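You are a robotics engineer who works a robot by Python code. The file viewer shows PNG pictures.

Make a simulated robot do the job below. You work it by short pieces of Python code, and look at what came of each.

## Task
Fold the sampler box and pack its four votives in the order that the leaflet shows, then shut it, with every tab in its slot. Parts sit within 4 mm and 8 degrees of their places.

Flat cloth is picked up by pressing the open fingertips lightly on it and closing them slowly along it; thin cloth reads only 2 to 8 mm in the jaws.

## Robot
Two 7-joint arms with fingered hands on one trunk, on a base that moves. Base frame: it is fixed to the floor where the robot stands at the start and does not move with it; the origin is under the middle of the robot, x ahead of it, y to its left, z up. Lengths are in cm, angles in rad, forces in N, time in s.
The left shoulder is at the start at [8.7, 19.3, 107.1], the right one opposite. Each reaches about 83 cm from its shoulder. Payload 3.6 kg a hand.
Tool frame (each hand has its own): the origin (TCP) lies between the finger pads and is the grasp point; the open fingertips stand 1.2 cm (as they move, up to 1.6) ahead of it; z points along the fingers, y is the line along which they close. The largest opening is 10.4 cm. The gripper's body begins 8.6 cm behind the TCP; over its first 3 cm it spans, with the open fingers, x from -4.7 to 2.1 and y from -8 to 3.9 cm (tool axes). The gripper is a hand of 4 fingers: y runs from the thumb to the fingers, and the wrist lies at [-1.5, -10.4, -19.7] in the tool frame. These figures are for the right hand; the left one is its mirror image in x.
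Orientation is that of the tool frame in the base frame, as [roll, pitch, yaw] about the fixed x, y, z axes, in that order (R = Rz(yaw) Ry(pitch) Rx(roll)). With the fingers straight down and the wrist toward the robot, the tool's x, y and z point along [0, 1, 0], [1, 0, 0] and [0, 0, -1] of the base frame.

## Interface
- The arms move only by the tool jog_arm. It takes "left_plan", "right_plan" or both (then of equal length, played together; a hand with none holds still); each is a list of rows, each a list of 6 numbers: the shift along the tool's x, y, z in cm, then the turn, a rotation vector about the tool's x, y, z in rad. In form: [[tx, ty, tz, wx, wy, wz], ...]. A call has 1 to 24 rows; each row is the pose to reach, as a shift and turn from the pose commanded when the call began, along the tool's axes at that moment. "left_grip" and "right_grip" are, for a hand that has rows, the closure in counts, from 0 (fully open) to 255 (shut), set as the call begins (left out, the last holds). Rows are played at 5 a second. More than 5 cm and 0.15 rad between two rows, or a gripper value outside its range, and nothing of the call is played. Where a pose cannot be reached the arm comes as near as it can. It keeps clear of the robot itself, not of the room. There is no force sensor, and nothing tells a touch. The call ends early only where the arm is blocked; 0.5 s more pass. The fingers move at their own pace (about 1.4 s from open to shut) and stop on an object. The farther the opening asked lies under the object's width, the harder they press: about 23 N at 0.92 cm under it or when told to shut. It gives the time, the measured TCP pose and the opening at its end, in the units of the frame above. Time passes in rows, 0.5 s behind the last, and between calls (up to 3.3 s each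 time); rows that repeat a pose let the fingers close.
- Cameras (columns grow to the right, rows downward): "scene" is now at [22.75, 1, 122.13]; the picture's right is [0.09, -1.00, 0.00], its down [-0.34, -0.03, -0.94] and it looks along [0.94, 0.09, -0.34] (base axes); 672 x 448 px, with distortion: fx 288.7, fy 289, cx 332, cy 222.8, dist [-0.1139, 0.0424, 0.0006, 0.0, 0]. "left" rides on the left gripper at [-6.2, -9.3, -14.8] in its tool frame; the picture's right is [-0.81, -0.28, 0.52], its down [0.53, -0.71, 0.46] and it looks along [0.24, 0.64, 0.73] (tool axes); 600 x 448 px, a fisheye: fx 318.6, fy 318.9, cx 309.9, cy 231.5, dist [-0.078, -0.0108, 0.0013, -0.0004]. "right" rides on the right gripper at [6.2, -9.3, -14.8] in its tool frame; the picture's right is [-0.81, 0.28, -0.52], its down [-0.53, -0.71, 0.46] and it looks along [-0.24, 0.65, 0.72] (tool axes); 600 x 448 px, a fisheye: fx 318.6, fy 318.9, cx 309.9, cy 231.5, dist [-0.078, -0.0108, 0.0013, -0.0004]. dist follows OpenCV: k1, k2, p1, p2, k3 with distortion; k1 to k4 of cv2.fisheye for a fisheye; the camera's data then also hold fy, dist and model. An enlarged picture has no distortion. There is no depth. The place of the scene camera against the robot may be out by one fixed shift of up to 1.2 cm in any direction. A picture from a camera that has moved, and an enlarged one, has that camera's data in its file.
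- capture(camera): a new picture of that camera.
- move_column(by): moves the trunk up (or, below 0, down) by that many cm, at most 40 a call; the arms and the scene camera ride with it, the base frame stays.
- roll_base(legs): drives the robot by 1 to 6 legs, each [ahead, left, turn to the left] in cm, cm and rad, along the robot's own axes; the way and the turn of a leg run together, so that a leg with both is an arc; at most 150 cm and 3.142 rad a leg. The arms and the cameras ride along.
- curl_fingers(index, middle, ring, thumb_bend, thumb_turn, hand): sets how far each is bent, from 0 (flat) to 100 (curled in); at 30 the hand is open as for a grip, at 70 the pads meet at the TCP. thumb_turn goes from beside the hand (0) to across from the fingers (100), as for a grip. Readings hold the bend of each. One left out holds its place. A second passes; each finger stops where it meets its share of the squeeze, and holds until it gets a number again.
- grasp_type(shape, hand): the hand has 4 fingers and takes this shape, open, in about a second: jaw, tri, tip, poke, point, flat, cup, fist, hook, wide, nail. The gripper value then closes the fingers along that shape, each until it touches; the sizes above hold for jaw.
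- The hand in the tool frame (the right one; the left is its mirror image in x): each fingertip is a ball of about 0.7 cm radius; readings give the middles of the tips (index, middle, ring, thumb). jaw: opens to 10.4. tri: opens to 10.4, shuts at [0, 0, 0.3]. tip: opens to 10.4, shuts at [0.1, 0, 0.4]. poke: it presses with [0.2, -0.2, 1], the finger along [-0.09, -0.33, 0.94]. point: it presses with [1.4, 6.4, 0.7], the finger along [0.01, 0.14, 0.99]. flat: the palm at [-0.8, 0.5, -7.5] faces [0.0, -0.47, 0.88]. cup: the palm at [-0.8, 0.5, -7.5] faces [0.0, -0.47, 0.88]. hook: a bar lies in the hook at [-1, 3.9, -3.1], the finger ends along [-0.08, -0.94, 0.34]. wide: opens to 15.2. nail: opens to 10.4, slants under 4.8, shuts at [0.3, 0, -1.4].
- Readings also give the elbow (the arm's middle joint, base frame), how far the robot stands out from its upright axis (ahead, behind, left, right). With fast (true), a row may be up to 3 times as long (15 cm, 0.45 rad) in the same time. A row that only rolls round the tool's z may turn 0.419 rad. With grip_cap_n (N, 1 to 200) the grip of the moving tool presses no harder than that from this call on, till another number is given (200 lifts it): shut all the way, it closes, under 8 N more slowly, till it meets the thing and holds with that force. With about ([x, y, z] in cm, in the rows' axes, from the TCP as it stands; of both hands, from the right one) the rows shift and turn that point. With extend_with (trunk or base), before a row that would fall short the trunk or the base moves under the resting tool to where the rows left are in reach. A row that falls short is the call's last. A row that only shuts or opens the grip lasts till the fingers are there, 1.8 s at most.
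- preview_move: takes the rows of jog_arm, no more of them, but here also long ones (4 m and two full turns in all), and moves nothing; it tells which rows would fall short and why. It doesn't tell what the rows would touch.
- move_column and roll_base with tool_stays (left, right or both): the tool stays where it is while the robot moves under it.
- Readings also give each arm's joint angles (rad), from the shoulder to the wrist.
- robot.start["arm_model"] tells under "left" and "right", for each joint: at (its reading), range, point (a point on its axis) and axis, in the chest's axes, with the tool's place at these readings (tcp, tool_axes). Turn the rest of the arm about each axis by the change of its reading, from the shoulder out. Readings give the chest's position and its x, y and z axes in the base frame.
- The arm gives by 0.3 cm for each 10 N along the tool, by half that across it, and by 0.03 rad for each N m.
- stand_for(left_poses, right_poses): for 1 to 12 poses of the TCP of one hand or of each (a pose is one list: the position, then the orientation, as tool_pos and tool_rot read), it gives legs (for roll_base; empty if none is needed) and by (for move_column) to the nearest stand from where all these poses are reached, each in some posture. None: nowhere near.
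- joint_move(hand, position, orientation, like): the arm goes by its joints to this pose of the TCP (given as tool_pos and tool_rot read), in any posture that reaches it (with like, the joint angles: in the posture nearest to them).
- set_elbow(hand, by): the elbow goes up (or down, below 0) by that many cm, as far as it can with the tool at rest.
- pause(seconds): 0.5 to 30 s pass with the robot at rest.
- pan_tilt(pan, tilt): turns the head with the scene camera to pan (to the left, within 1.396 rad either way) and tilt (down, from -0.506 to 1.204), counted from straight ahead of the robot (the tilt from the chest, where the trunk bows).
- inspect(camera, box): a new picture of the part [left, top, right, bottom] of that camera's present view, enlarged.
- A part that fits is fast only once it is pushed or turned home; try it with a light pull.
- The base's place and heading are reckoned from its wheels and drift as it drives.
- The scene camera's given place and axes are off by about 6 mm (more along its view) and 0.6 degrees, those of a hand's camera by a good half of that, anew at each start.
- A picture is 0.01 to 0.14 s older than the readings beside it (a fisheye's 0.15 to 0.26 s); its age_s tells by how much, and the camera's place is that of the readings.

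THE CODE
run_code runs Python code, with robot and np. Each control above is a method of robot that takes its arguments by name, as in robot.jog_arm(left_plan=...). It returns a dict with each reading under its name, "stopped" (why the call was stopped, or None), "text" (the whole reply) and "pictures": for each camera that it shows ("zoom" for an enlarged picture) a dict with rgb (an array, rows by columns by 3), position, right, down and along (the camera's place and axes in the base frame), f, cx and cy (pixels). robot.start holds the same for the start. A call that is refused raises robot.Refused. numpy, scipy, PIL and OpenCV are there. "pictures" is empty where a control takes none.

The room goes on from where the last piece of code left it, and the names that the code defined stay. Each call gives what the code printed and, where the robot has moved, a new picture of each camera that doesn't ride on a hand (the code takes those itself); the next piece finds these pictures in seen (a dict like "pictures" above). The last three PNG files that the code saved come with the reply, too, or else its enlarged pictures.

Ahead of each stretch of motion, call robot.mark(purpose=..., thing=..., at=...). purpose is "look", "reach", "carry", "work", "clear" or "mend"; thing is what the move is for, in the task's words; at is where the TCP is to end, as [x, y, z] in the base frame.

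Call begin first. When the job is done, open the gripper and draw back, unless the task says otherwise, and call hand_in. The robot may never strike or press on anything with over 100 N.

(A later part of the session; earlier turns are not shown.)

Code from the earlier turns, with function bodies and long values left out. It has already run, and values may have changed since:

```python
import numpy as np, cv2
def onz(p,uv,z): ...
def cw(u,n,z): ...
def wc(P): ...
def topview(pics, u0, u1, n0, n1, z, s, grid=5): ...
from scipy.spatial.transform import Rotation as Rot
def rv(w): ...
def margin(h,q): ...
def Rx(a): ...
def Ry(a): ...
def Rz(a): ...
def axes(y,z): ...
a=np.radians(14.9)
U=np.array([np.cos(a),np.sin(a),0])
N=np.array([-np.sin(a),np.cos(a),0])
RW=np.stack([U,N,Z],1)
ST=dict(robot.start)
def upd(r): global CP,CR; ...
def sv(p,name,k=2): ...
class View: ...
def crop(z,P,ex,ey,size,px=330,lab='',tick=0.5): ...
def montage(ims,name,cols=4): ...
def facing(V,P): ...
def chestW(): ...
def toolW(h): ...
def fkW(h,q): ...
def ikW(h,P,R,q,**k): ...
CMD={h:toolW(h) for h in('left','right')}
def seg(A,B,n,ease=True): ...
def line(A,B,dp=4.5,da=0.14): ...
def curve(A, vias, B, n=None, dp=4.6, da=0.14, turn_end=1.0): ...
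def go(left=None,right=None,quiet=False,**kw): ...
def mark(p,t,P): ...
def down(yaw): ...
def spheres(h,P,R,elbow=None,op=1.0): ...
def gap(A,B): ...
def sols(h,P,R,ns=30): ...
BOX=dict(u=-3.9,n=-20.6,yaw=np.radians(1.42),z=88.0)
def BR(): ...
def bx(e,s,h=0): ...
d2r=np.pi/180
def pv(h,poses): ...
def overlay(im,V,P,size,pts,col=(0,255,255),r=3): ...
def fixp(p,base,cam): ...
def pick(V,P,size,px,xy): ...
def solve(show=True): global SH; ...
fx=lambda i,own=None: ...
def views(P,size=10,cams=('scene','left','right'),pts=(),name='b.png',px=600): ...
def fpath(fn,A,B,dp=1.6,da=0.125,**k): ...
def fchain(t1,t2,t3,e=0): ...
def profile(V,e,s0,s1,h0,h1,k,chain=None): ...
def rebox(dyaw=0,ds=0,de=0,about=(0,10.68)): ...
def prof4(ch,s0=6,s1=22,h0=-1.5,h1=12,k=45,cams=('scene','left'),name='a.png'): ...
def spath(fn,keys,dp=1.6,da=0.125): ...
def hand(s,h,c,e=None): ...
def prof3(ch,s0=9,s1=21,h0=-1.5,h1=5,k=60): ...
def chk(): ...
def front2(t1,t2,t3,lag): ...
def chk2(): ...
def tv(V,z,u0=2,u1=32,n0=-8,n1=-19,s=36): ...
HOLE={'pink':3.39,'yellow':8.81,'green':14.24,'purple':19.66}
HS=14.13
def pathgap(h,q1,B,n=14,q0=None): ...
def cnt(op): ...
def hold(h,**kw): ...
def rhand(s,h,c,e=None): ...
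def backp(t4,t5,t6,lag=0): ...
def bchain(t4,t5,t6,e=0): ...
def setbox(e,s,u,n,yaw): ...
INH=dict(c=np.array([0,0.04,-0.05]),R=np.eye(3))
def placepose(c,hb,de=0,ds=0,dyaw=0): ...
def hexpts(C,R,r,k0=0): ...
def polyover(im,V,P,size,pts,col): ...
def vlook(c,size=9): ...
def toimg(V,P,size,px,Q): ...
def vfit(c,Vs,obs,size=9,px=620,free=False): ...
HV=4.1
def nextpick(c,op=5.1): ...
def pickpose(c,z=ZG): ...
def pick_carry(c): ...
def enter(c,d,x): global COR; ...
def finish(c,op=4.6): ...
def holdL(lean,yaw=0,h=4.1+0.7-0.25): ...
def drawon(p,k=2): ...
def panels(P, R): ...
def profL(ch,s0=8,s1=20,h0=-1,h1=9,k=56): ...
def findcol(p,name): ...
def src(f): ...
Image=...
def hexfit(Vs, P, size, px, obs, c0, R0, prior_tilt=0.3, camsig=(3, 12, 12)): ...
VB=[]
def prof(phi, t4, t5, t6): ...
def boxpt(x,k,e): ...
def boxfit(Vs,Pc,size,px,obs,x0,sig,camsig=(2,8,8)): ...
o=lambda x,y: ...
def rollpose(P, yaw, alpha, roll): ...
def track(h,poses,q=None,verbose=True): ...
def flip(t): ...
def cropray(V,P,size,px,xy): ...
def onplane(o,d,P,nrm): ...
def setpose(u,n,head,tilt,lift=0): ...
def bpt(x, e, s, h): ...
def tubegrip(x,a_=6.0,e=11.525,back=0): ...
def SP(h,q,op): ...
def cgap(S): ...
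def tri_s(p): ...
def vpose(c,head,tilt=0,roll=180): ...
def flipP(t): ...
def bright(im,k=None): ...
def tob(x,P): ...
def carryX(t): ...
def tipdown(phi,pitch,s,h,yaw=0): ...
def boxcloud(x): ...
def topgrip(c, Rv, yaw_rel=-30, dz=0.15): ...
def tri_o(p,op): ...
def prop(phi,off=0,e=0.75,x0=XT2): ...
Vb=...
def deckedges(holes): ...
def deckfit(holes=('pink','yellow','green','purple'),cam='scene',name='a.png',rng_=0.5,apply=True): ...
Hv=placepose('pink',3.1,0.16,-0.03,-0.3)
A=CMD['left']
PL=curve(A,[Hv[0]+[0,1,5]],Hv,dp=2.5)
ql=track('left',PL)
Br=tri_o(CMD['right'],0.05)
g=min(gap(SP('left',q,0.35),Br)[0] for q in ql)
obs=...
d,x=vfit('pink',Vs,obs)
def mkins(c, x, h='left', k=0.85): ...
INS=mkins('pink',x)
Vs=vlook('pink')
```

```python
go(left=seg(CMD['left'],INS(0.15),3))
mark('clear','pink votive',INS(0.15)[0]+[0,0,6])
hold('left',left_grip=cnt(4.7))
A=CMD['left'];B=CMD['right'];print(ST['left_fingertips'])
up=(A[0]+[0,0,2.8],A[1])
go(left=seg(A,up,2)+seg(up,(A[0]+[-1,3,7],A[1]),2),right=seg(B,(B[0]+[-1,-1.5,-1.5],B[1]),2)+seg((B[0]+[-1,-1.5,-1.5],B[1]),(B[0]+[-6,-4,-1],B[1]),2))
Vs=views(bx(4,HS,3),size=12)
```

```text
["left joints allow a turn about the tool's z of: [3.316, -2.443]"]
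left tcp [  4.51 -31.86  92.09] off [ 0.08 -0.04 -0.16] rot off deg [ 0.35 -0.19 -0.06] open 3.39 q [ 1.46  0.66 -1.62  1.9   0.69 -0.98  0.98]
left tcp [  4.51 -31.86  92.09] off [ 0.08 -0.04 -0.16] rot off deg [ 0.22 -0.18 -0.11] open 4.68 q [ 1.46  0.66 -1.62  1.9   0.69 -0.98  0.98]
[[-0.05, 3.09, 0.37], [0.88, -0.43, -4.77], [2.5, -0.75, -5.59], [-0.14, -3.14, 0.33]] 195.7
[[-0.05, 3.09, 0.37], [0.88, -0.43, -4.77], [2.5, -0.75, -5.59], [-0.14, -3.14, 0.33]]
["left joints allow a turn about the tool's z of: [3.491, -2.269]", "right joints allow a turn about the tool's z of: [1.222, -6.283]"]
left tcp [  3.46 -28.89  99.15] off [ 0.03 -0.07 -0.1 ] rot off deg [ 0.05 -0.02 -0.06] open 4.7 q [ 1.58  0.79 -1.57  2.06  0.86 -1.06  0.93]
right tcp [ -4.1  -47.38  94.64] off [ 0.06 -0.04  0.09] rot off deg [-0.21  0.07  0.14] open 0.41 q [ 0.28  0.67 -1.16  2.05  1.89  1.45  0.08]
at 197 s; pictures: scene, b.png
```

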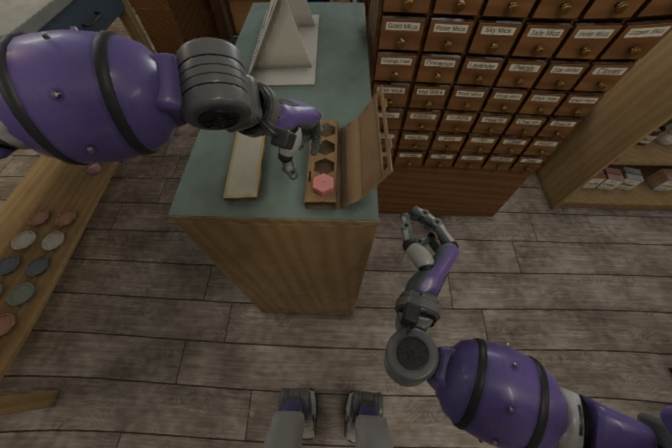

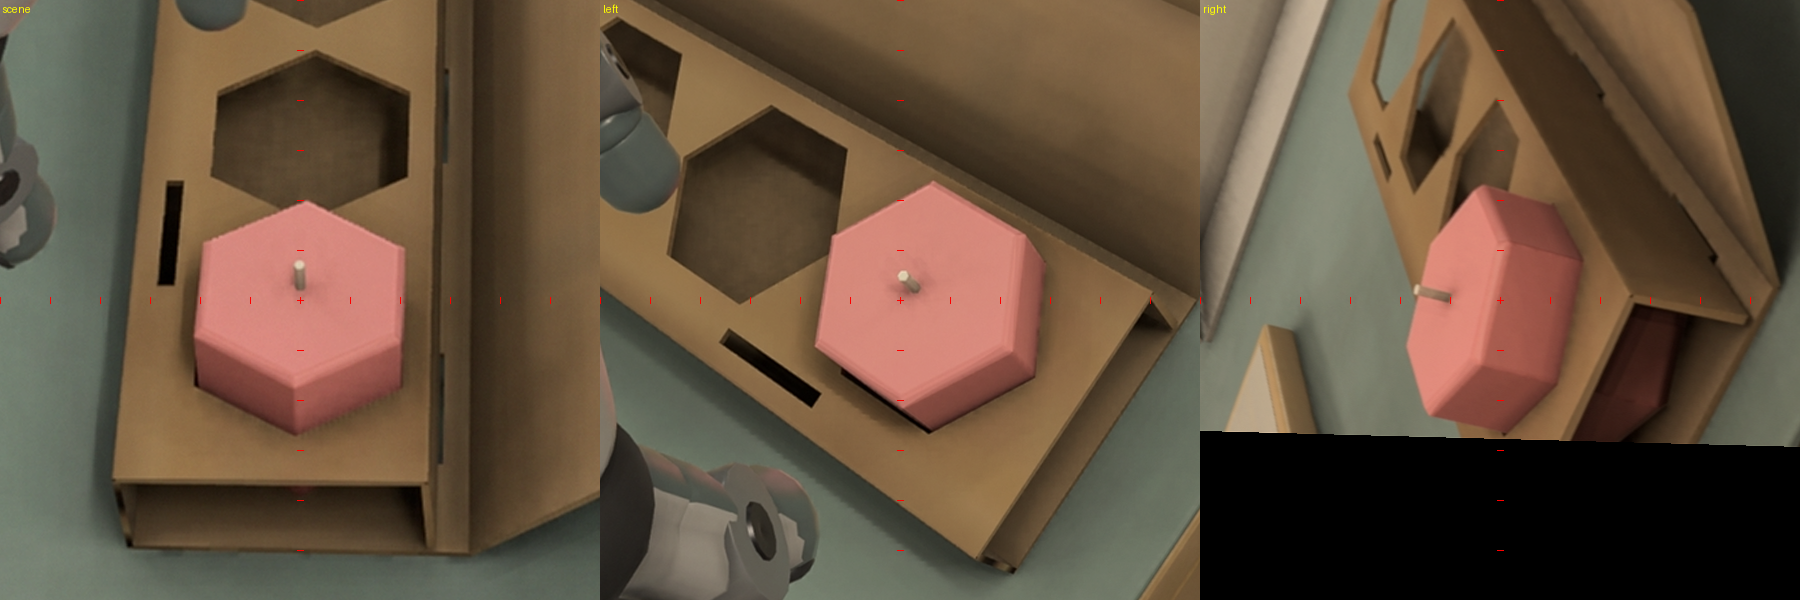

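```python
robot.mark(purpose='look',thing='yellow votive',at=[round(float(x),1) for x in cw(*CMD['right'][0])])
r=upd(robot.pan_tilt(pan=-1.0,tilt=0.75))
VS=View('scene');sv(VS.raw,'a.png');VL=View('left');VR=View('right');sv(VL.raw,'b.png');sv(VR.raw,'c.png')
for V in(VS,VL,VR):print(V.cam,findcol(V.p,'yellow'),findcol(V.p,'green'))
```

```text
scene [((np.float64(329.0), np.float64(85.0)), 40, array([ 209., -418.,    2.]))] []
left [] [((np.float64(534.0), np.float64(273.0)), 76, array([ -8., -75.,   2.]))]
right [((np.float64(408.0), np.float64(42.0)), 29, array([ 358., -704.,    2.]))] [((np.float64(210.0), np.float64(126.0)), 165, array([-619.,  230.,    2.]))]
at 199 s; pictures: scene, a.png, b.png, c.png
```

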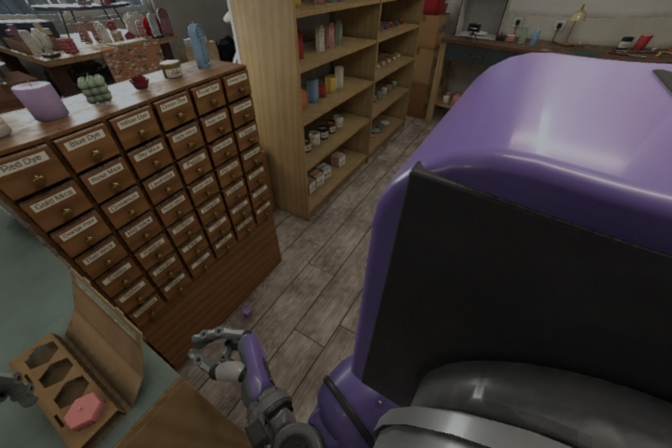

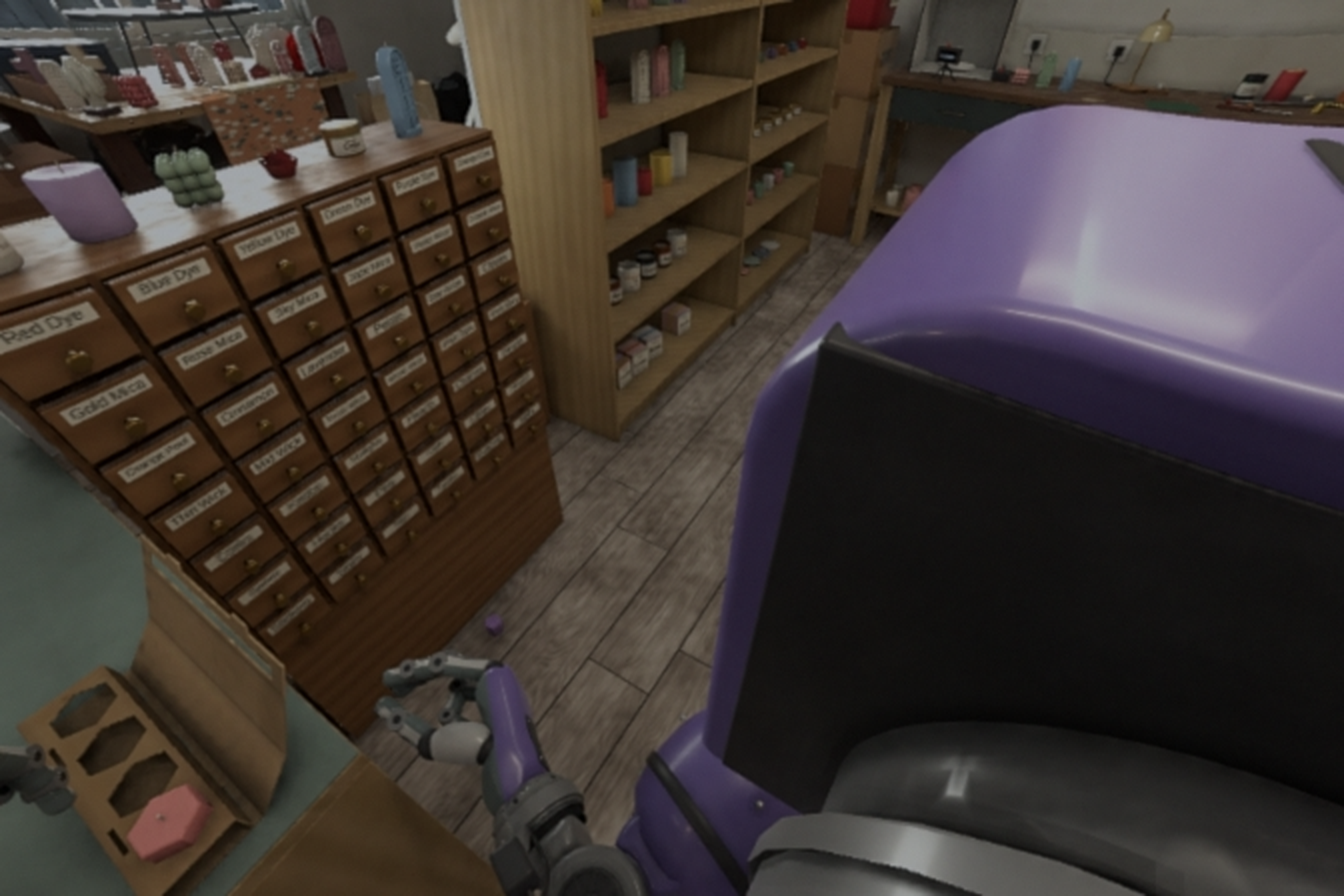

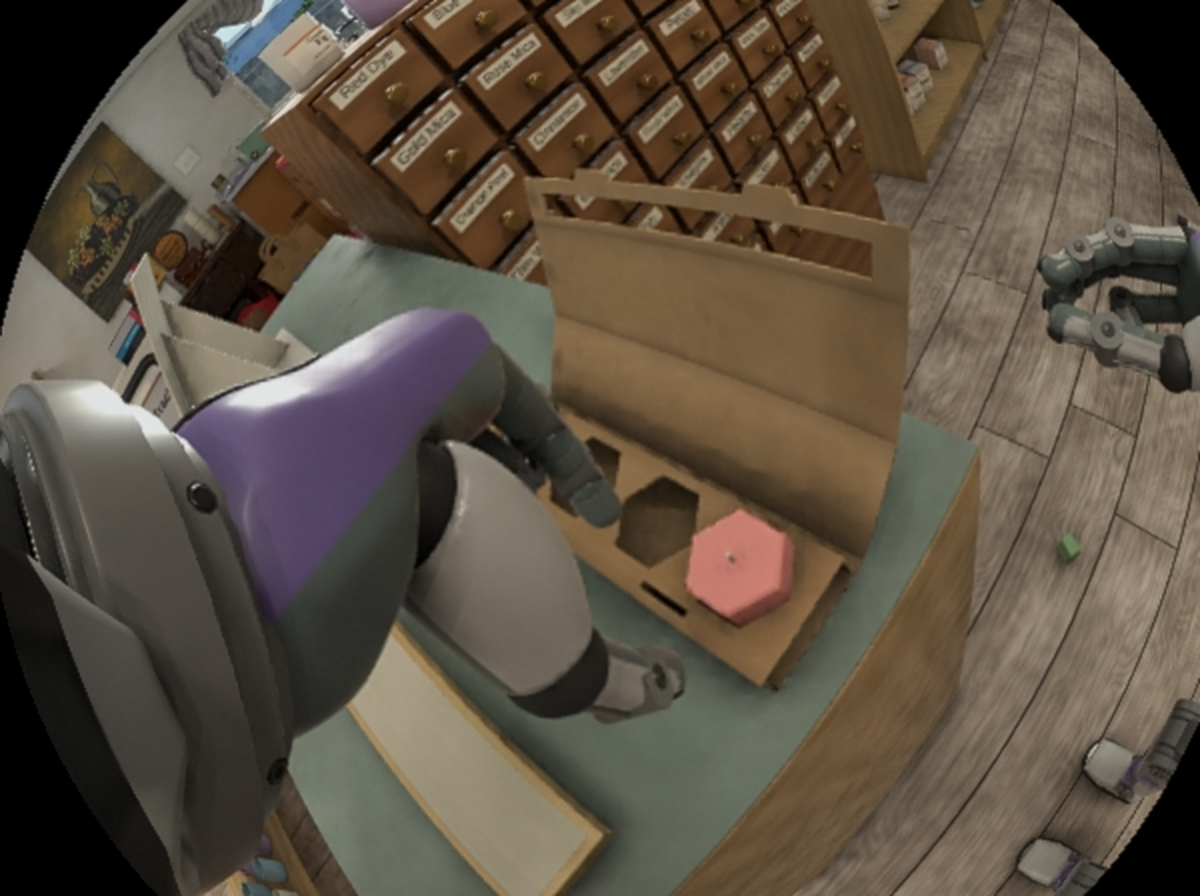

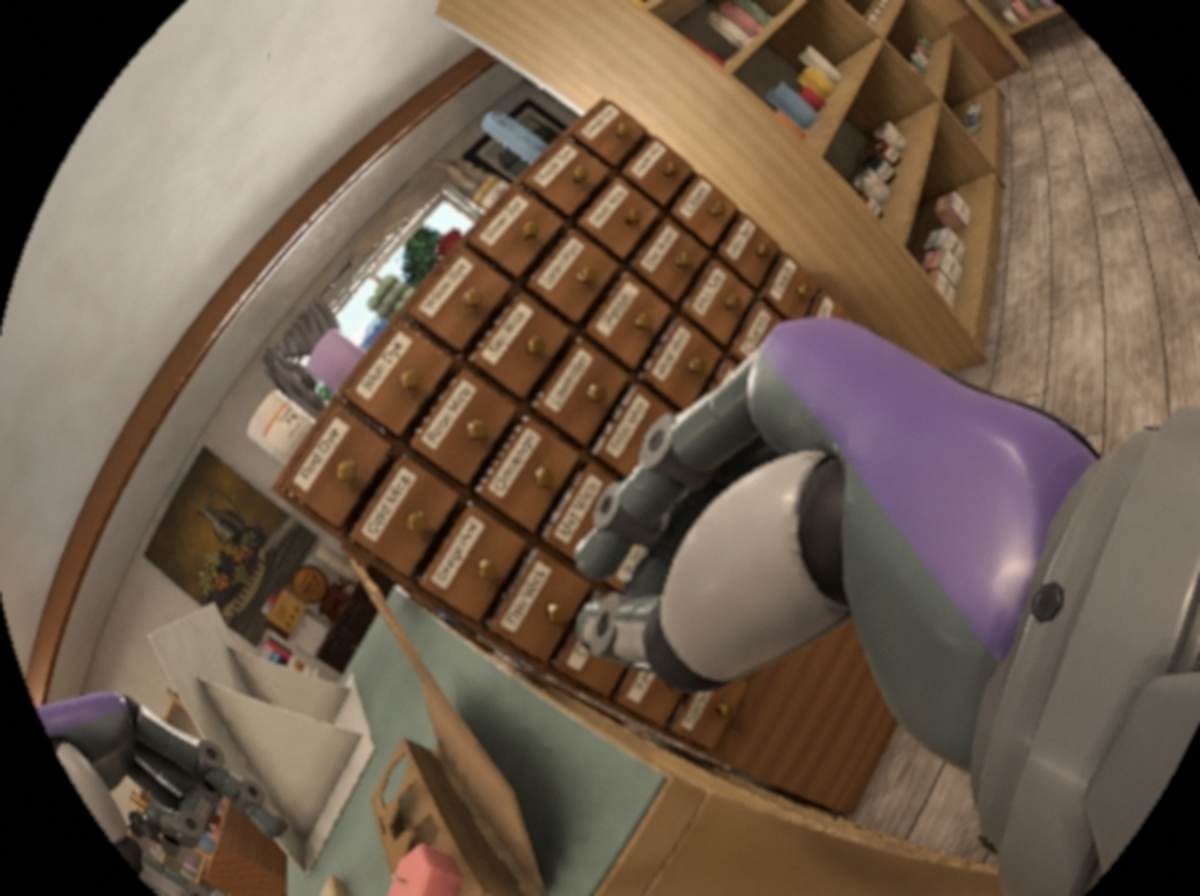

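```python
Pg=cw(-7.8,-75.1,2);Pp=cw(47.3,-84,2)
ims=[crop([VL.zoom(Pg,25)],Pg,*facing(VL,Pg),14,600,'left green',1),crop([VS.zoom(Pp,40)],Pp,*facing(VS,Pp),14,600,'scene purple',1)]
montage(ims,'a.png',2)
def pose6(P,R): return [float(x) for x in np.r_[cw(*P),Rot.from_matrix(RW@R).as_euler('xyz')]]
for P in ([-7.8,-75.1,2.5],[47.3,-84,3.5]):
  for yaw,tl in ((0,0),(0,20),(-90,0),(90,0),(45,0)):
    R=down(yaw*d2r)@Rx(tl*d2r)
    r=robot.stand_for(right_poses=[pose6(P,R)]);print(P,yaw,tl,R[:,2].round(2),r['text'].split('\n')[0][:250])
```

```text
[-7.8, -75.1, 2.5] 0 0 [ 0.  0. -1.] legs: [[7.5, -15.0, 0.0]]
[-7.8, -75.1, 2.5] 0 20 [-0.34  0.   -0.94] legs: [[7.5, -15.0, 0.0]]
[-7.8, -75.1, 2.5] -90 0 [ 0.  0. -1.] legs: [[7.5, -7.5, 0.0]]
[-7.8, -75.1, 2.5] 90 0 [ 0.  0. -1.] legs: [[7.5, -67.5, 0.0], [0.0, 0.0, 1.047]]
[-7.8, -75.1, 2.5] 45 0 [ 0.  0. -1.] legs: [[7.5, -15.0, 0.0]]
[47.3, -84, 3.5] 0 0 [ 0.  0. -1.] legs: [[52.5, -67.5, 0.0], [0.0, 0.0, 1.047]]
[47.3, -84, 3.5] 0 20 [-0.34  0.   -0.94] legs: [[60.0, -60.0, 0.0], [0.0, 0.0, 1.047]]
[47.3, -84, 3.5] -90 0 [ 0.  0. -1.] legs: [[60.0, -60.0, 0.0], [0.0, 0.0, 1.047]]
[47.3, -84, 3.5] 90 0 [ 0.  0. -1.] legs: [[60.0, -60.0, 0.0], [0.0, 0.0, 0.524]]
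[47.3, -84, 3.5] 45 0 [ 0.  0. -1.] legs: [[60.0, -60.0, 0.0], [0.0, 0.0, 1.047]]
at 199 s; pictures: scene, a.png
```

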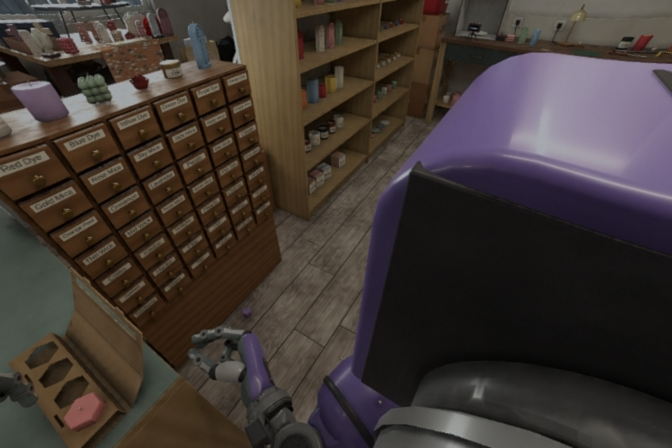

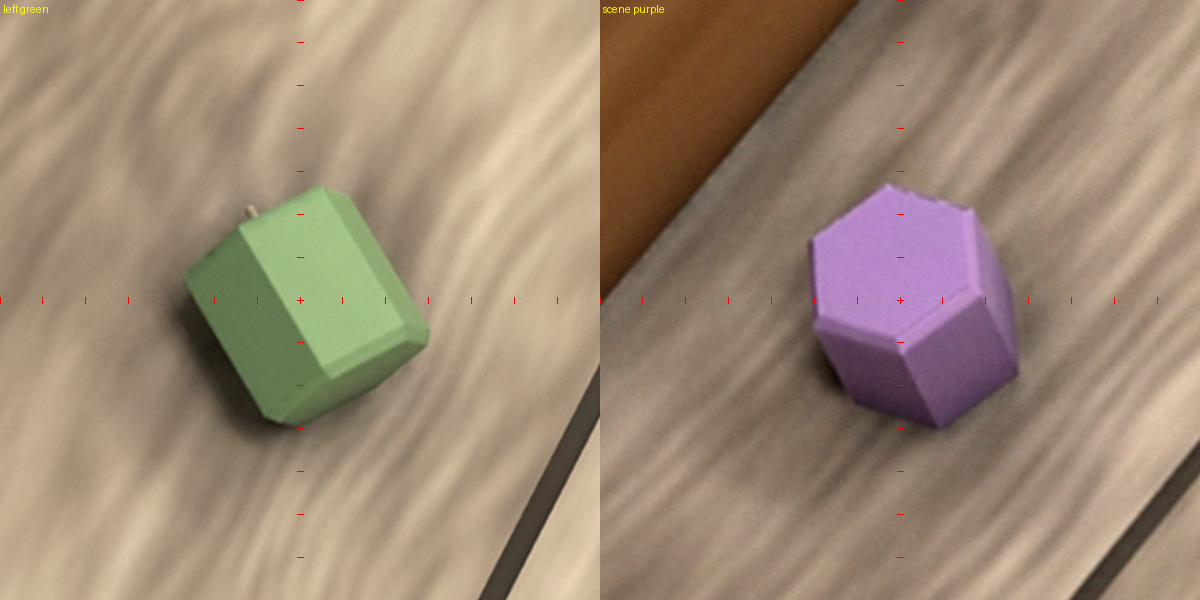

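```python
q4=[onplane(*cropray(VL,wc(Pg),14,600,xy),[0,0,3.98],np.array([0,0,1.])) for xy in[(240,230),(322,190),(405,320),(330,372)]]
q4=np.array(q4);ax=(q4[0]+q4[1]-q4[2]-q4[3])/2;print(q4,'centre',q4.mean(0),'wick dir',np.degrees(np.arctan2(ax[1],ax[0])),np.linalg.norm(ax))
r=robot.stand_for(right_poses=[pose6([-7.8,-75.1,2.3],down(0)@Rx(22*d2r))]);print({k:v for k,v in r.items() if k!='pictures'})
print(ST['stands out'],chestW())
print({k:v for k,v in robot.start.items() if k in('chest position','chest axes','stands out','trunk travel left (down, up)','robot x, y, heading')})
# reach map on the floor, relative to the present stand
u0,n0=wc([*ST['robot x, y, heading'][:2],0])[:2];print(u0,n0)
for dn in (-10,-20,-30,-40,-50):
    row=[]
    for du in (10,20,30,40,50,60):
        r=robot.stand_for(right_poses=[pose6([u0+du,n0+dn,2.3],down(0)@Rx(22*d2r))]);row.append((du,'OK' if not r['legs'] else '--',r['by']))
    print(dn,row)
```

```text
[[ -5.81 -75.09   3.98]
 [ -7.01 -76.96   3.98]
 [-10.13 -75.13   3.98]
 [ -9.19 -73.11   3.98]] centre [ -8.03 -75.07   3.98] wick dir -30.4535887164459 3.7713447785592353
{'stopped': None, 'text': 'legs: [[7.5, -15.0, 0.0]]\nby: -50.0', 'legs': [[7.5, -15.0, 0.0]], 'by': -50.0}
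[50.8, 26.0, 45.5, 43.6] (array([-40.49, -34.49, 128.23]), array([[ 0.96,  0.01,  0.26],
       [-0.01,  1.  , -0.  ],
       [-0.26,  0.  ,  0.96]]))
{'trunk travel left (down, up)': [-30.0, 23.6], 'robot x, y, heading': [0.12, -0.42, 0.002], 'stands out': [52.5, 28.4, 48.3, 50.6], 'chest position': [7.1, 0.03, 108.26], 'chest axes': [[0.8266, 0.0, -0.5628], [0.0, 1.0, 0.0], [0.5628, 0.0, 0.8266]]}
-41.92784529237407 -34.64383767914209
-10 [(10, '--', -50.0), (20, '--', -50.0), (30, '--', -50.0), (40, '--', -50.0), (50, '--', -50.0), (60, 'OK', None)]
-20 [(10, '--', -50.0), (20, '--', -50.0), (30, '--', -50.0), (40, '--', -50.0), (50, '--', -50.0), (60, 'OK', None)]
-30 [(10, '--', -50.0), (20, '--', -50.0), (30, '--', -50.0), (40, '--', -50.0), (50, '--', -50.0), (60, 'OK', None)]
-40 [(10, '--', -50.0), (20, '--', -50.0), (30, '--', -50.0), (40, '--', -50.0), (50, '--', -50.0), (60, '--', -50.0)]
-50 [(10, '--', -50.0), (20, '--', -50.0), (30, '--', -50.0), (40, '--', -50.0), (50, '--', -50.0), (60, '--', -50.0)]
at 199 s; pictures: scene
```

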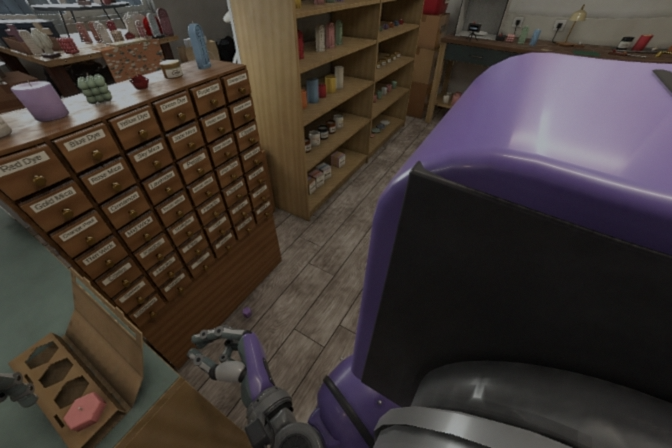

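```python
def rel(P,legs):
    x=np.array([u0,n0]);h=0
    for l in legs:
        x=x+(Rz(h+l[2]/2)@[l[0],l[1],0])[:2];h+=l[2]
    return (Rz(-h)@np.r_[np.array(P[:2])-x,0])[:2].round(0),round(np.degrees(h))
for yaw,tl in((0,22),(0,0),(50,22)):
  print(yaw,tl)
  for dn in (0,-15,-30,-45,-60):
    row=[]
    for du in (-10,5,20,35,50):
        P=[u0+du,n0+dn,2.3];r=robot.stand_for(right_poses=[pose6(P,down(yaw*d2r)@Rx(tl*d2r))]);row.append(None if r['legs'] is None else (*rel(P,r['legs']),r['by']))
    print(dn,row)
```

```text
0 22
0 [(array([ 20., -22.]), 0, -50.0), (array([ 20., -22.]), 0, -50.0), (array([ 28., -15.]), 0, -50.0), (array([ 28., -15.]), 0, -50.0), (array([ 33., -28.]), 30, -50.0)]
-15 [(array([ 20., -22.]), 0, -50.0), (array([ 20., -22.]), 0, -50.0), (array([ 20., -22.]), 0, -50.0), (array([ 28., -15.]), 0, -50.0), (array([ 37., -25.]), 15, -50.0)]
-30 [(array([ 20., -22.]), 0, -50.0), (array([ 20., -22.]), 0, -50.0), (array([ 20., -22.]), 0, -50.0), (array([ 28., -22.]), 0, -50.0), (array([ 37., -25.]), 15, -50.0)]
-45 [(array([ 23., -30.]), -30, -50.0), (array([ 22., -33.]), -15, -50.0), (array([ 12., -30.]), 0, -50.0), (array([ 28., -30.]), 0, -50.0), (array([ 37., -19.]), 60, -50.0)]
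-60 [(array([ 35., -22.]), 0, -50.0), (array([ 37., -21.]), 30, -50.0), (array([ 30., -23.]), 60, -50.0), (array([ 20., -20.]), 60, -50.0), (array([ 24., -27.]), 60, -50.0)]
0 0
0 [(array([ 28., -15.]), 0, -50.0), (array([ 28., -15.]), 0, -50.0), (array([ 28., -15.]), 0, -50.0), (array([ 28., -15.]), 0, -50.0), (array([ 39., -18.]), 15, -50.0)]
-15 [(array([ 20., -22.]), 0, -50.0), (array([ 20., -22.]), 0, -50.0), (array([ 28., -15.]), 0, -50.0), (array([ 35., -15.]), 0, -50.0), (array([ 37., -25.]), 15, -50.0)]
-30 [(array([ 20., -22.]), 0, -50.0), (array([ 20., -22.]), 0, -50.0), (array([ 28., -22.]), 0, -50.0), (array([ 28., -22.]), 0, -50.0), (array([ 37., -25.]), 15, -50.0)]
-45 [(array([ 28., -30.]), 0, -50.0), (array([ 30., -26.]), -30, -50.0), (array([ 20., -26.]), -15, -50.0), (array([ 28., -30.]), 0, -50.0), (array([ 22., -35.]), 90, -50.0)]
-60 [(array([ 35., -22.]), 0, -50.0), (array([ 37., -21.]), 30, -50.0), (array([ 30., -23.]), 60, -50.0), (array([ 24., -27.]), 60, -50.0), (array([ 24., -27.]), 60, -50.0)]
50 22
0 [(array([ 20., -22.]), 0, -50.0), (array([ 20., -22.]), 0, -50.0), (array([ 25., -14.]), 15, -50.0), (array([ 25., -14.]), 15, -50.0), (array([ 37., -21.]), 30, -50.0)]
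-15 [(array([ 20., -22.]), 0, -50.0), (array([ 20., -22.]), 0, -50.0), (array([ 20., -22.]), 0, -50.0), (array([ 28., -15.]), 0, -50.0), (array([ 37., -25.]), 15, -50.0)]
-30 [(array([ 20., -22.]), 0, -50.0), (array([ 20., -22.]), 0, -50.0), (array([ 20., -22.]), 0, -50.0), (array([ 28., -22.]), 0, -50.0), (array([ 37., -25.]), 15, -50.0)]
-45 [(array([ 17., -34.]), -30, -50.0), (array([ 15., -35.]), -15, -50.0), (array([ 12., -30.]), 0, -50.0), (array([ 28., -30.]), 0, -50.0), (array([ 37., -19.]), 60, -50.0)]
-60 [(array([ 35., -22.]), 0, -50.0), (array([ 34., -11.]), 30, -50.0), (array([ 27., -16.]), 60, -50.0), (array([ 20., -20.]), 60, -50.0), (array([ 34., -11.]), 30, -50.0)]
at 199 s; pictures: scene
```

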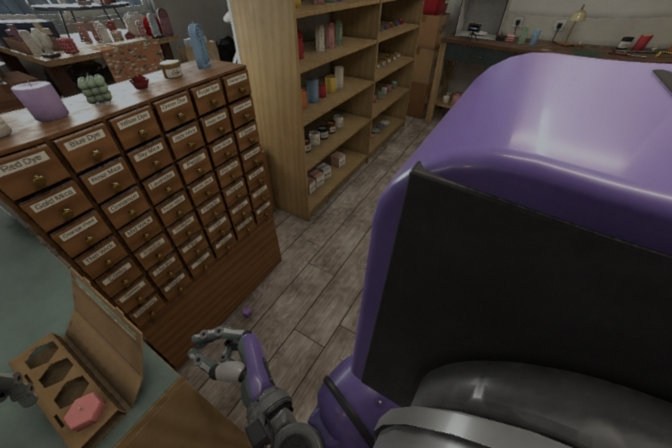

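```python
print(wc([0,0,0]))
def floormap(p,u0=-150,u1=110,n0=60,n1=-220,s=2.4):
    X,Y=np.meshgrid((np.arange(int((n0-n1)*s))+.5)/s,(np.arange(int((u1-u0)*s))+.5)/s)
    P=cw(u1,n0,0)+X[...,None]*(-N)+Y[...,None]*(-U);d=P-p['position'];d/=np.linalg.norm(d,axis=2,keepdims=True)
    im=np.array(topview([p],u0,u1,n0,n1,0,s,grid=20));lim=0.33 if p.get('model')=='fisheye' else 0.5
    im[(d@np.array(p['along'])<lim)&(im.sum(2)!=255)&(im.sum(2)!=510)]=0;return Image.fromarray(im)
montage([floormap(p) for p in (VB[1].p,VL.p,VR.p,VS.p,Vb[1].p,VB[0].p)],'a.png',3)
```

```text
[-53.75   6.44   0.  ]
at 199 s; pictures: none, as the robot has not moved
```

View a.png

```text
The path a.png is not an absolute path, it should start with `/`. Maybe you meant /a.png?
```

```python
ims=[floormap(p) for p in (VB[1].p,VL.p,VR.p,VS.p,Vb[1].p,VB[0].p)]
montage(ims,'map1.png',3);import os;print(os.getcwd(),ims[0].size)
```

```text
/workdir/runs/start0 (672, 624)
at 199 s; pictures: none, as the robot has not moved
```

```python
montage(ims[:2]+ims[4:],'map1.png',2);montage(ims[2:4],'map2.png',2)
```

```text
at 199 s; pictures: map1.png, map2.png
```

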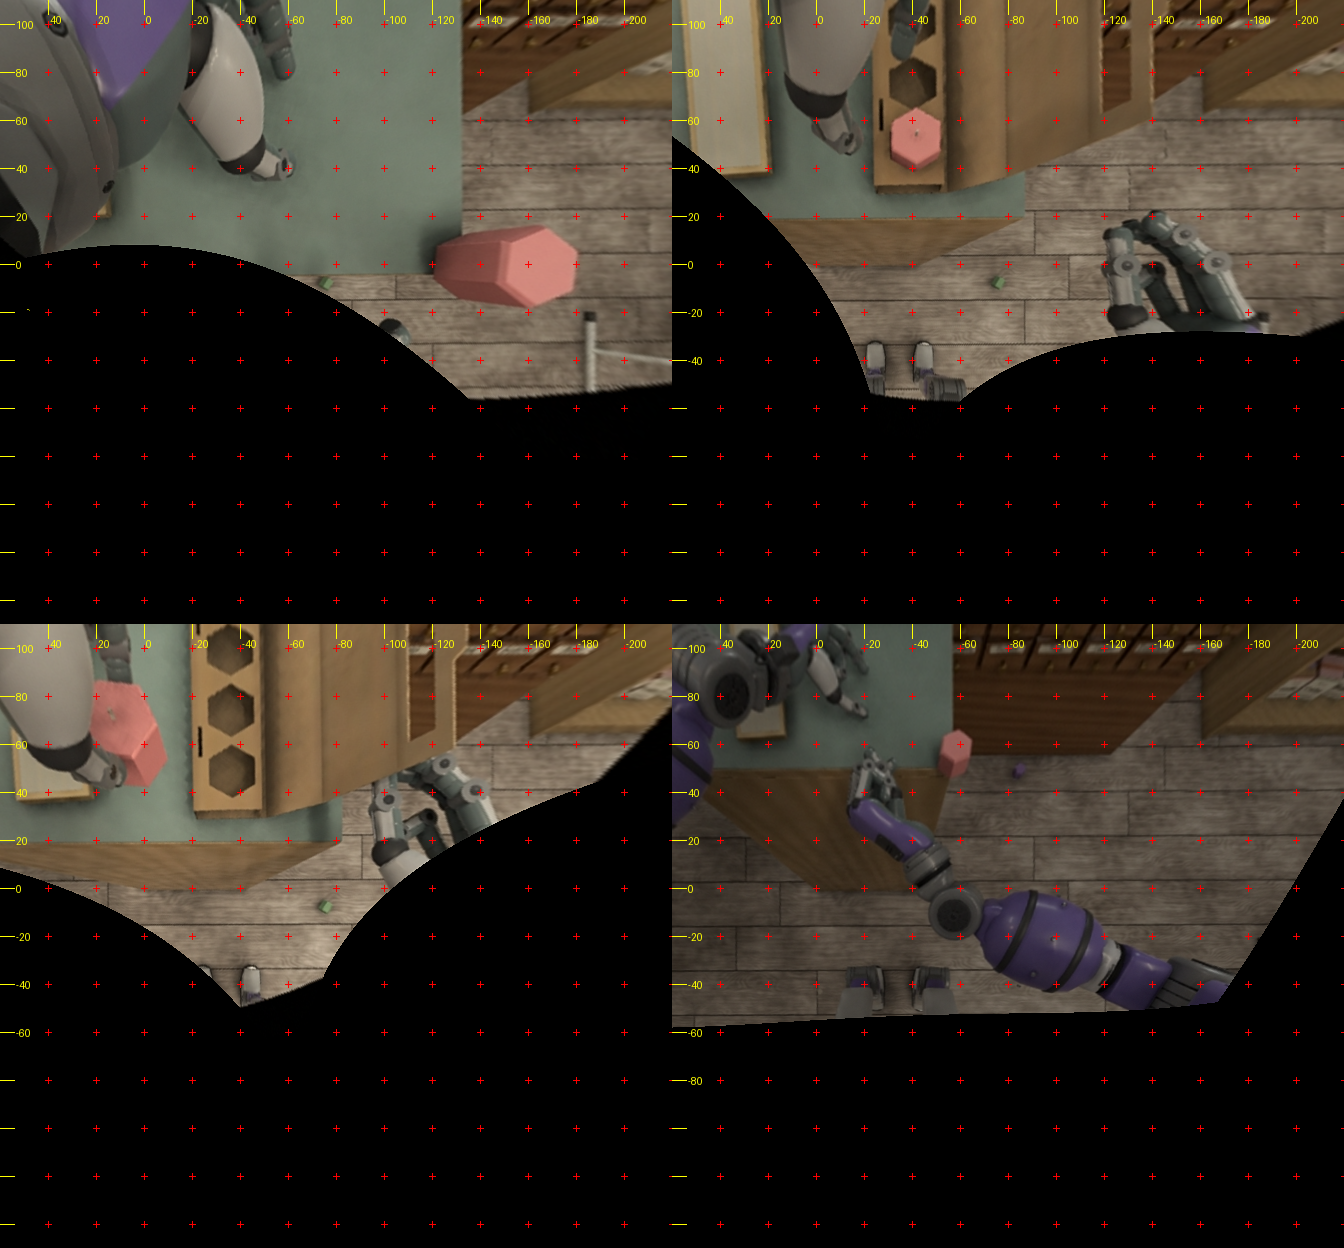

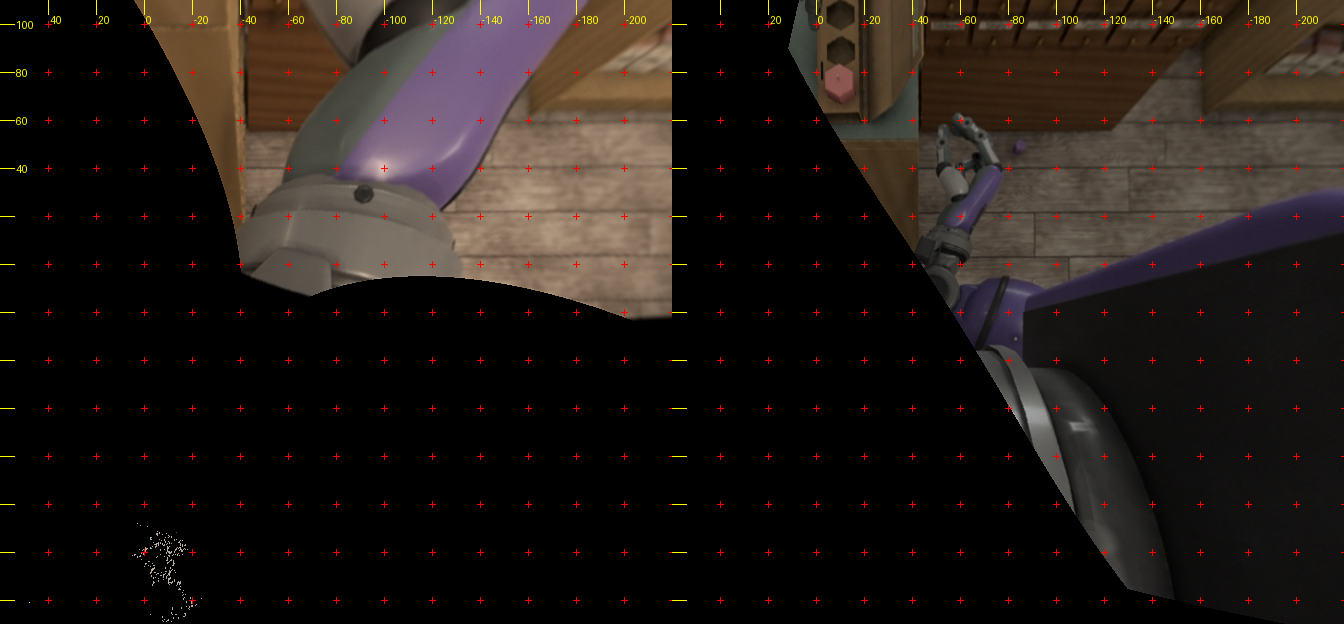

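```python
def base_now():
    x,y,h=ST['robot x, y, heading'];return wc([x,y,0]),h-a
def relp(f,l,z):
    B_,th=base_now();return B_+Rz(th)@[f,l,0]+[0,0,z]
A=CMD['right'];P1=(relp(24,-28,72),down(-105*d2r)@Rx(10*d2r))
PR=curve(A,[A[0]+[-4,-10,-2],P1[0]+[6,-2,8]],P1);qr=track('right',PR);print(len(PR),pv('right',PR));print(np.array(qr)[::3])
P2=(relp(25,-25,62),down(-30*d2r)@Rx(22*d2r));PR2=line(P1,P2);qr2=track('right',PR2,qr[-1]);print(pv('right',PR+PR2[1::2]))
AL=CMD['left'];L1=(relp(31,16,88),down(-35*d2r)@Rx(-10*d2r));PL=curve(AL,[AL[0]+[-10,6,1],L1[0]+[0,0,8]],L1,n=len(PR));ql=track('left',PL);print(pv('left',PL))
XF=np.r_[bx(0,17.53,-0.085),np.degrees(BOX['yaw']),0,45,19,0];BC=boxcloud(XF)
print(min(cgap(SP('left',q,0.45)) for q in ql),min(gap(SP('left',q,0.45),BC)[0] for q in ql),min(cgap(SP('right',q,0.1)) for q in qr),min(gap(SP('right',q,0.1),BC)[0] for q in qr))
```

```text
max err 0.0 min margin 0.13 max step 0.33 end q [-0.06 -0.11  0.16  1.87  2.61  1.57 -1.49]
14 every row is in reach
[[ 0.    0.58 -0.83  2.11  1.86  1.22 -0.05]
 [-0.26  0.48 -0.47  2.28  2.19  1.09 -0.42]
 [-0.32  0.38 -0.23  2.3   2.61  1.23 -0.81]
 [-0.23  0.05  0.04  2.14  2.74  1.38 -1.3 ]
 [-0.1  -0.09  0.14  1.93  2.65  1.53 -1.47]]
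max err 0.473 min margin 0.0 max step 0.17 end q [-0.03 -0.02  0.22  1.53  2.86  0.98 -2.81]
fall short: row 19, 20 (row 19: the arm would meet the robot's body; short by 2.1 cm and 0.279 rad
max err 0.0 min margin 0.01 max step 0.1 end q [ 0.45  1.25 -1.04  2.35  0.07 -0.63  0.92]
every row is in reach
2.3 7.5 7.8 8.1
at 199 s; pictures: scene
```

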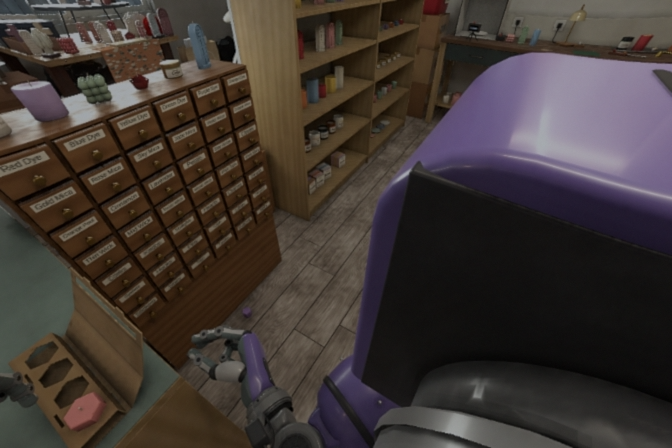

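```python
for P in [(relp(26,-28,70),down(-95*d2r)@Rx(10*d2r)),(relp(26,-28,64),down(-90*d2r)),P2]:
    ss=sols('right',*P,24);print([(q.round(2),round(margin('right',q),2)) for q in ss[:4]])
def jcheck(h,q1,q0=None,n=9,op=0.3,other=None):
    q0=np.array(ST[h+'_joint angles']) if q0 is None else q0;B_,th=base_now()
    for t in np.linspace(0,1,n):
        q=q0*(1-t)+q1*t;P,R,pts=fkW(h,q);S=spheres(h,P,R,pts[3],op)
        print(round(t,2),'rel',(Rz(-th)@(P-B_)).round(0),'z',R[:,2].round(1),'elbow',(Rz(-th)@(pts[3]-B_)).round(0),'counter',cgap(S),'box',gap(S,BC)[0],*( ['other',gap(S,other)[0]] if other is not None else []))
```

```text
[(array([-0.04,  0.13, -0.05,  1.77, -0.36, -1.54,  1.76]), np.float64(0.46)), (array([ 0.34,  0.79, -0.94,  1.77,  0.27, -1.58,  2.56]), np.float64(0.43)), (array([ 0.  ,  0.37, -0.28,  1.77, -0.16, -1.61,  2.01]), np.float64(0.4)), (array([-0.03, -0.08,  0.13,  1.77,  2.63,  1.45, -1.58]), np.float64(0.23))]
[(array([ 0.03,  0.12, -0.19,  1.45, -0.58, -1.38,  1.93]), np.float64(0.52)), (array([ 0.02, -0.04,  0.  ,  1.45,  2.42,  1.28, -1.35]), np.float64(0.36)), (array([ 1.01,  0.6 , -2.05,  1.45, -2.54,  1.37, -0.08]), np.float64(0.32))]
[(array([ 0.31,  0.77, -1.01,  1.5 ,  0.22, -0.87,  1.51]), np.float64(1.01)), (array([-0.01,  0.43, -0.31,  1.5 ,  0.1 , -0.95,  0.92]), np.float64(0.83))]
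at 199 s; pictures: none, as the robot has not moved
```

```python
P1=(relp(25,-30,66),down(-85*d2r)@Rx(5*d2r));q1,e=ikW('right',*P1,[0.03,0.2,-0.25,1.5,-0.4,-1.38,1.93]);print(q1,e)
jcheck('right',q1)
Pm=(relp(30,-30,84),Rz(-10*d2r)@Ry(25*d2r)@axes([0,-1,0],[1,0,0]));qm,e=ikW('right',*Pm,ST['right_joint angles'],center=1.0);print(qm,e)
jcheck('right',q1,qm)
```

```text
[-0.05  0.29 -0.22  1.63 -0.36 -1.38  1.86] 2.0401613785764427e-07
0.0 rel [ 38. -12.  95.] z [ 0.9  0.4 -0.1] elbow [  5. -36. 102.] counter 7.0 box 6.4
0.12 rel [39. -6. 99.] z [0.8 0.6 0.2] elbow [  4. -35. 101.] counter 8.2 box 1.5
0.25 rel [ 38.  -1. 100.] z [0.5 0.8 0.2] elbow [  3. -34. 100.] counter 7.8 box 1.5
0.38 rel [37.  3. 97.] z [0.3 0.9 0.1] elbow [  2. -33. 100.] counter 5.5 box 2.7
0.5 rel [36.  4. 90.] z [ 0.2  1.  -0.2] elbow [  1. -32.  99.] counter -0.8 box 0.1
0.62 rel [36.  1. 81.] z [ 0.1  0.9 -0.4] elbow [  0. -31.  99.] counter -0.8 box 6.3
0.75 rel [35. -7. 73.] z [ 0.1  0.7 -0.7] elbow [ -1. -30.  98.] counter 2.1 box 12.2
0.88 rel [ 31. -18.  67.] z [ 0.1  0.4 -0.9] elbow [ -2. -28.  98.] counter 9.4 box 14.6
1.0 rel [ 25. -30.  66.] z [-0.   0.1 -1. ] elbow [ -3. -27.  98.] counter 14.5 box 20.9
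[-0.35  0.24 -0.26  1.97  1.87  1.14 -0.14] 5.552461725315231e-16
0.0 rel [ 30. -30.  84.] z [ 0.9 -0.2 -0.4] elbow [-12. -26. 101.] counter 21.0 box 22.9
0.12 rel [ 36. -25.  88.] z [ 1.   0.1 -0.2] elbow [-11. -26. 101.] counter 14.5 box 18.7
0.25 rel [ 38. -18.  89.] z [ 0.9  0.5 -0.1] elbow [-10. -26. 100.] counter 7.6 box 12.0
0.38 rel [ 38. -11.  87.] z [ 0.7  0.7 -0.2] elbow [ -9. -26. 100.] counter 3.8 box 9.2
0.5 rel [36. -8. 81.] z [ 0.5  0.8 -0.3] elbow [ -8. -26.  99.] counter 1.7 box 10.8
0.62 rel [33. -8. 75.] z [ 0.3  0.8 -0.5] elbow [ -7. -27.  99.] counter 3.9 box 17.2
0.75 rel [ 30. -13.  69.] z [ 0.1  0.7 -0.7] elbow [ -5. -27.  99.] counter 9.5 box 16.8
0.88 rel [ 27. -21.  65.] z [ 0.   0.4 -0.9] elbow [ -4. -27.  98.] counter 12.3 box 18.0
1.0 rel [ 25. -30.  66.] z [-0.   0.1 -1. ] elbow [ -3. -27.  98.] counter 14.5 box 20.9
at 199 s; pictures: none, as the robot has not moved
```

```python
L1=(relp(33,17,90),down(-30*d2r)@Rx(-15*d2r));PL=curve(AL,[AL[0]+[-9,6,1],L1[0]+[0,0,7]],L1);ql=track('left',PL);t1=pv('left',PL);print(t1,min(cgap(SP('left',q,0.45)) for q in ql))
def resync():
    for h in('left','right'):CMD[h]=toolW(h)
    B_,th=base_now();print('base',B_.round(1),round(np.degrees(th),1),'chest',chestW()[0].round(1),'out',ST['stands out'],'trunk',ST['trunk travel left (down, up)'])
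def legs_to(pts):
    x,y,h=ST['robot x, y, heading'];out=[]
    for u,n,hd in pts:
        th=a+hd*d2r-h;T=cw(u,n,0);d=Rz(-(h+th/2))@(T-[x,y,0]);s=np.sinc(th/2/np.pi);out.append([float(d[0]/s),float(d[1]/s),float(th)]);x,y,h=T[0],T[1],h+th
    return out
if 'every' in t1:
    mark('mend','green votive',[-8,-75,2.3])
    go(left=PL)
    r=upd(robot.roll_base(legs=legs_to([(-42,-102,0)])));resync()
    r=upd(robot.pan_tilt(pan=0.5,tilt=1.1))
```

```text
max err 0.0 min margin 0.03 max step 0.24 end q [ 0.57  1.31 -1.16  2.37 -0.15 -0.63  1.21]
every row is in reach 2.6
["left joints allow a turn about the tool's z of: [0.698, -1.745]"]
left tcp [ -8.85 -18.11  89.9 ] off [-0.06 -0.2  -0.1 ] rot off deg [ 0.03 -0.07  0.1 ] open 4.7 q [ 1.04  1.32 -1.68  2.37 -0.28 -0.66  1.42]
base [ -41.6 -101.6    0. ] -0.3 chest [ -40.5 -101.8  128.3] out [39.6, 26.0, 55.4, 43.6] trunk [-50.0, 3.6]
at 216 s; pictures: scene
```

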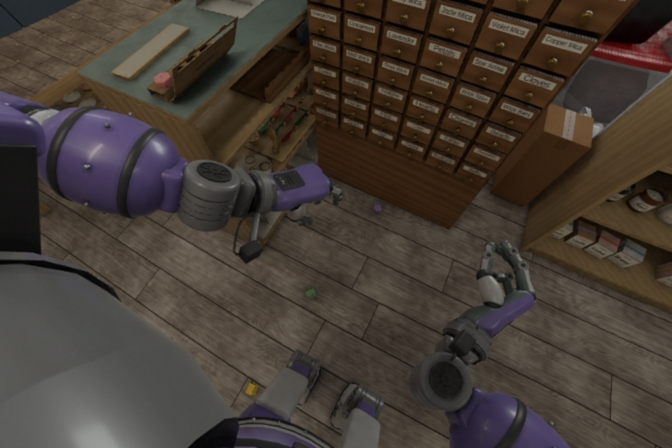

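```python
VS=View('scene');sv(VS.raw,'a.png')
FP={c:wc(onz(VS.p,[xy],2))[0] for c,xy in dict(yellow=(251,388),green=(310,293),purple=(377,207)).items()};print(FP)
ims=[crop([VS.zoom(cw(*P),40)],cw(*P),*facing(VS,cw(*P)),14,600,c,1) for c,P in FP.items()];montage(ims,'b.png',3)
VL=View('left');VR=View('right')
montage([floormap(p,u0=-120,u1=70,n0=-20,n1=-200,s=3.4) for p in (VS.p,VL.p,VR.p)],'c.png',3)
```

```text
{'yellow': array([-55.26, -73.42,   2.  ]), 'green': array([ -8.42, -74.97,   2.  ]), 'purple': array([ 48.57, -83.43,   2.  ])}
at 216 s; pictures: a.png, b.png, c.png
```

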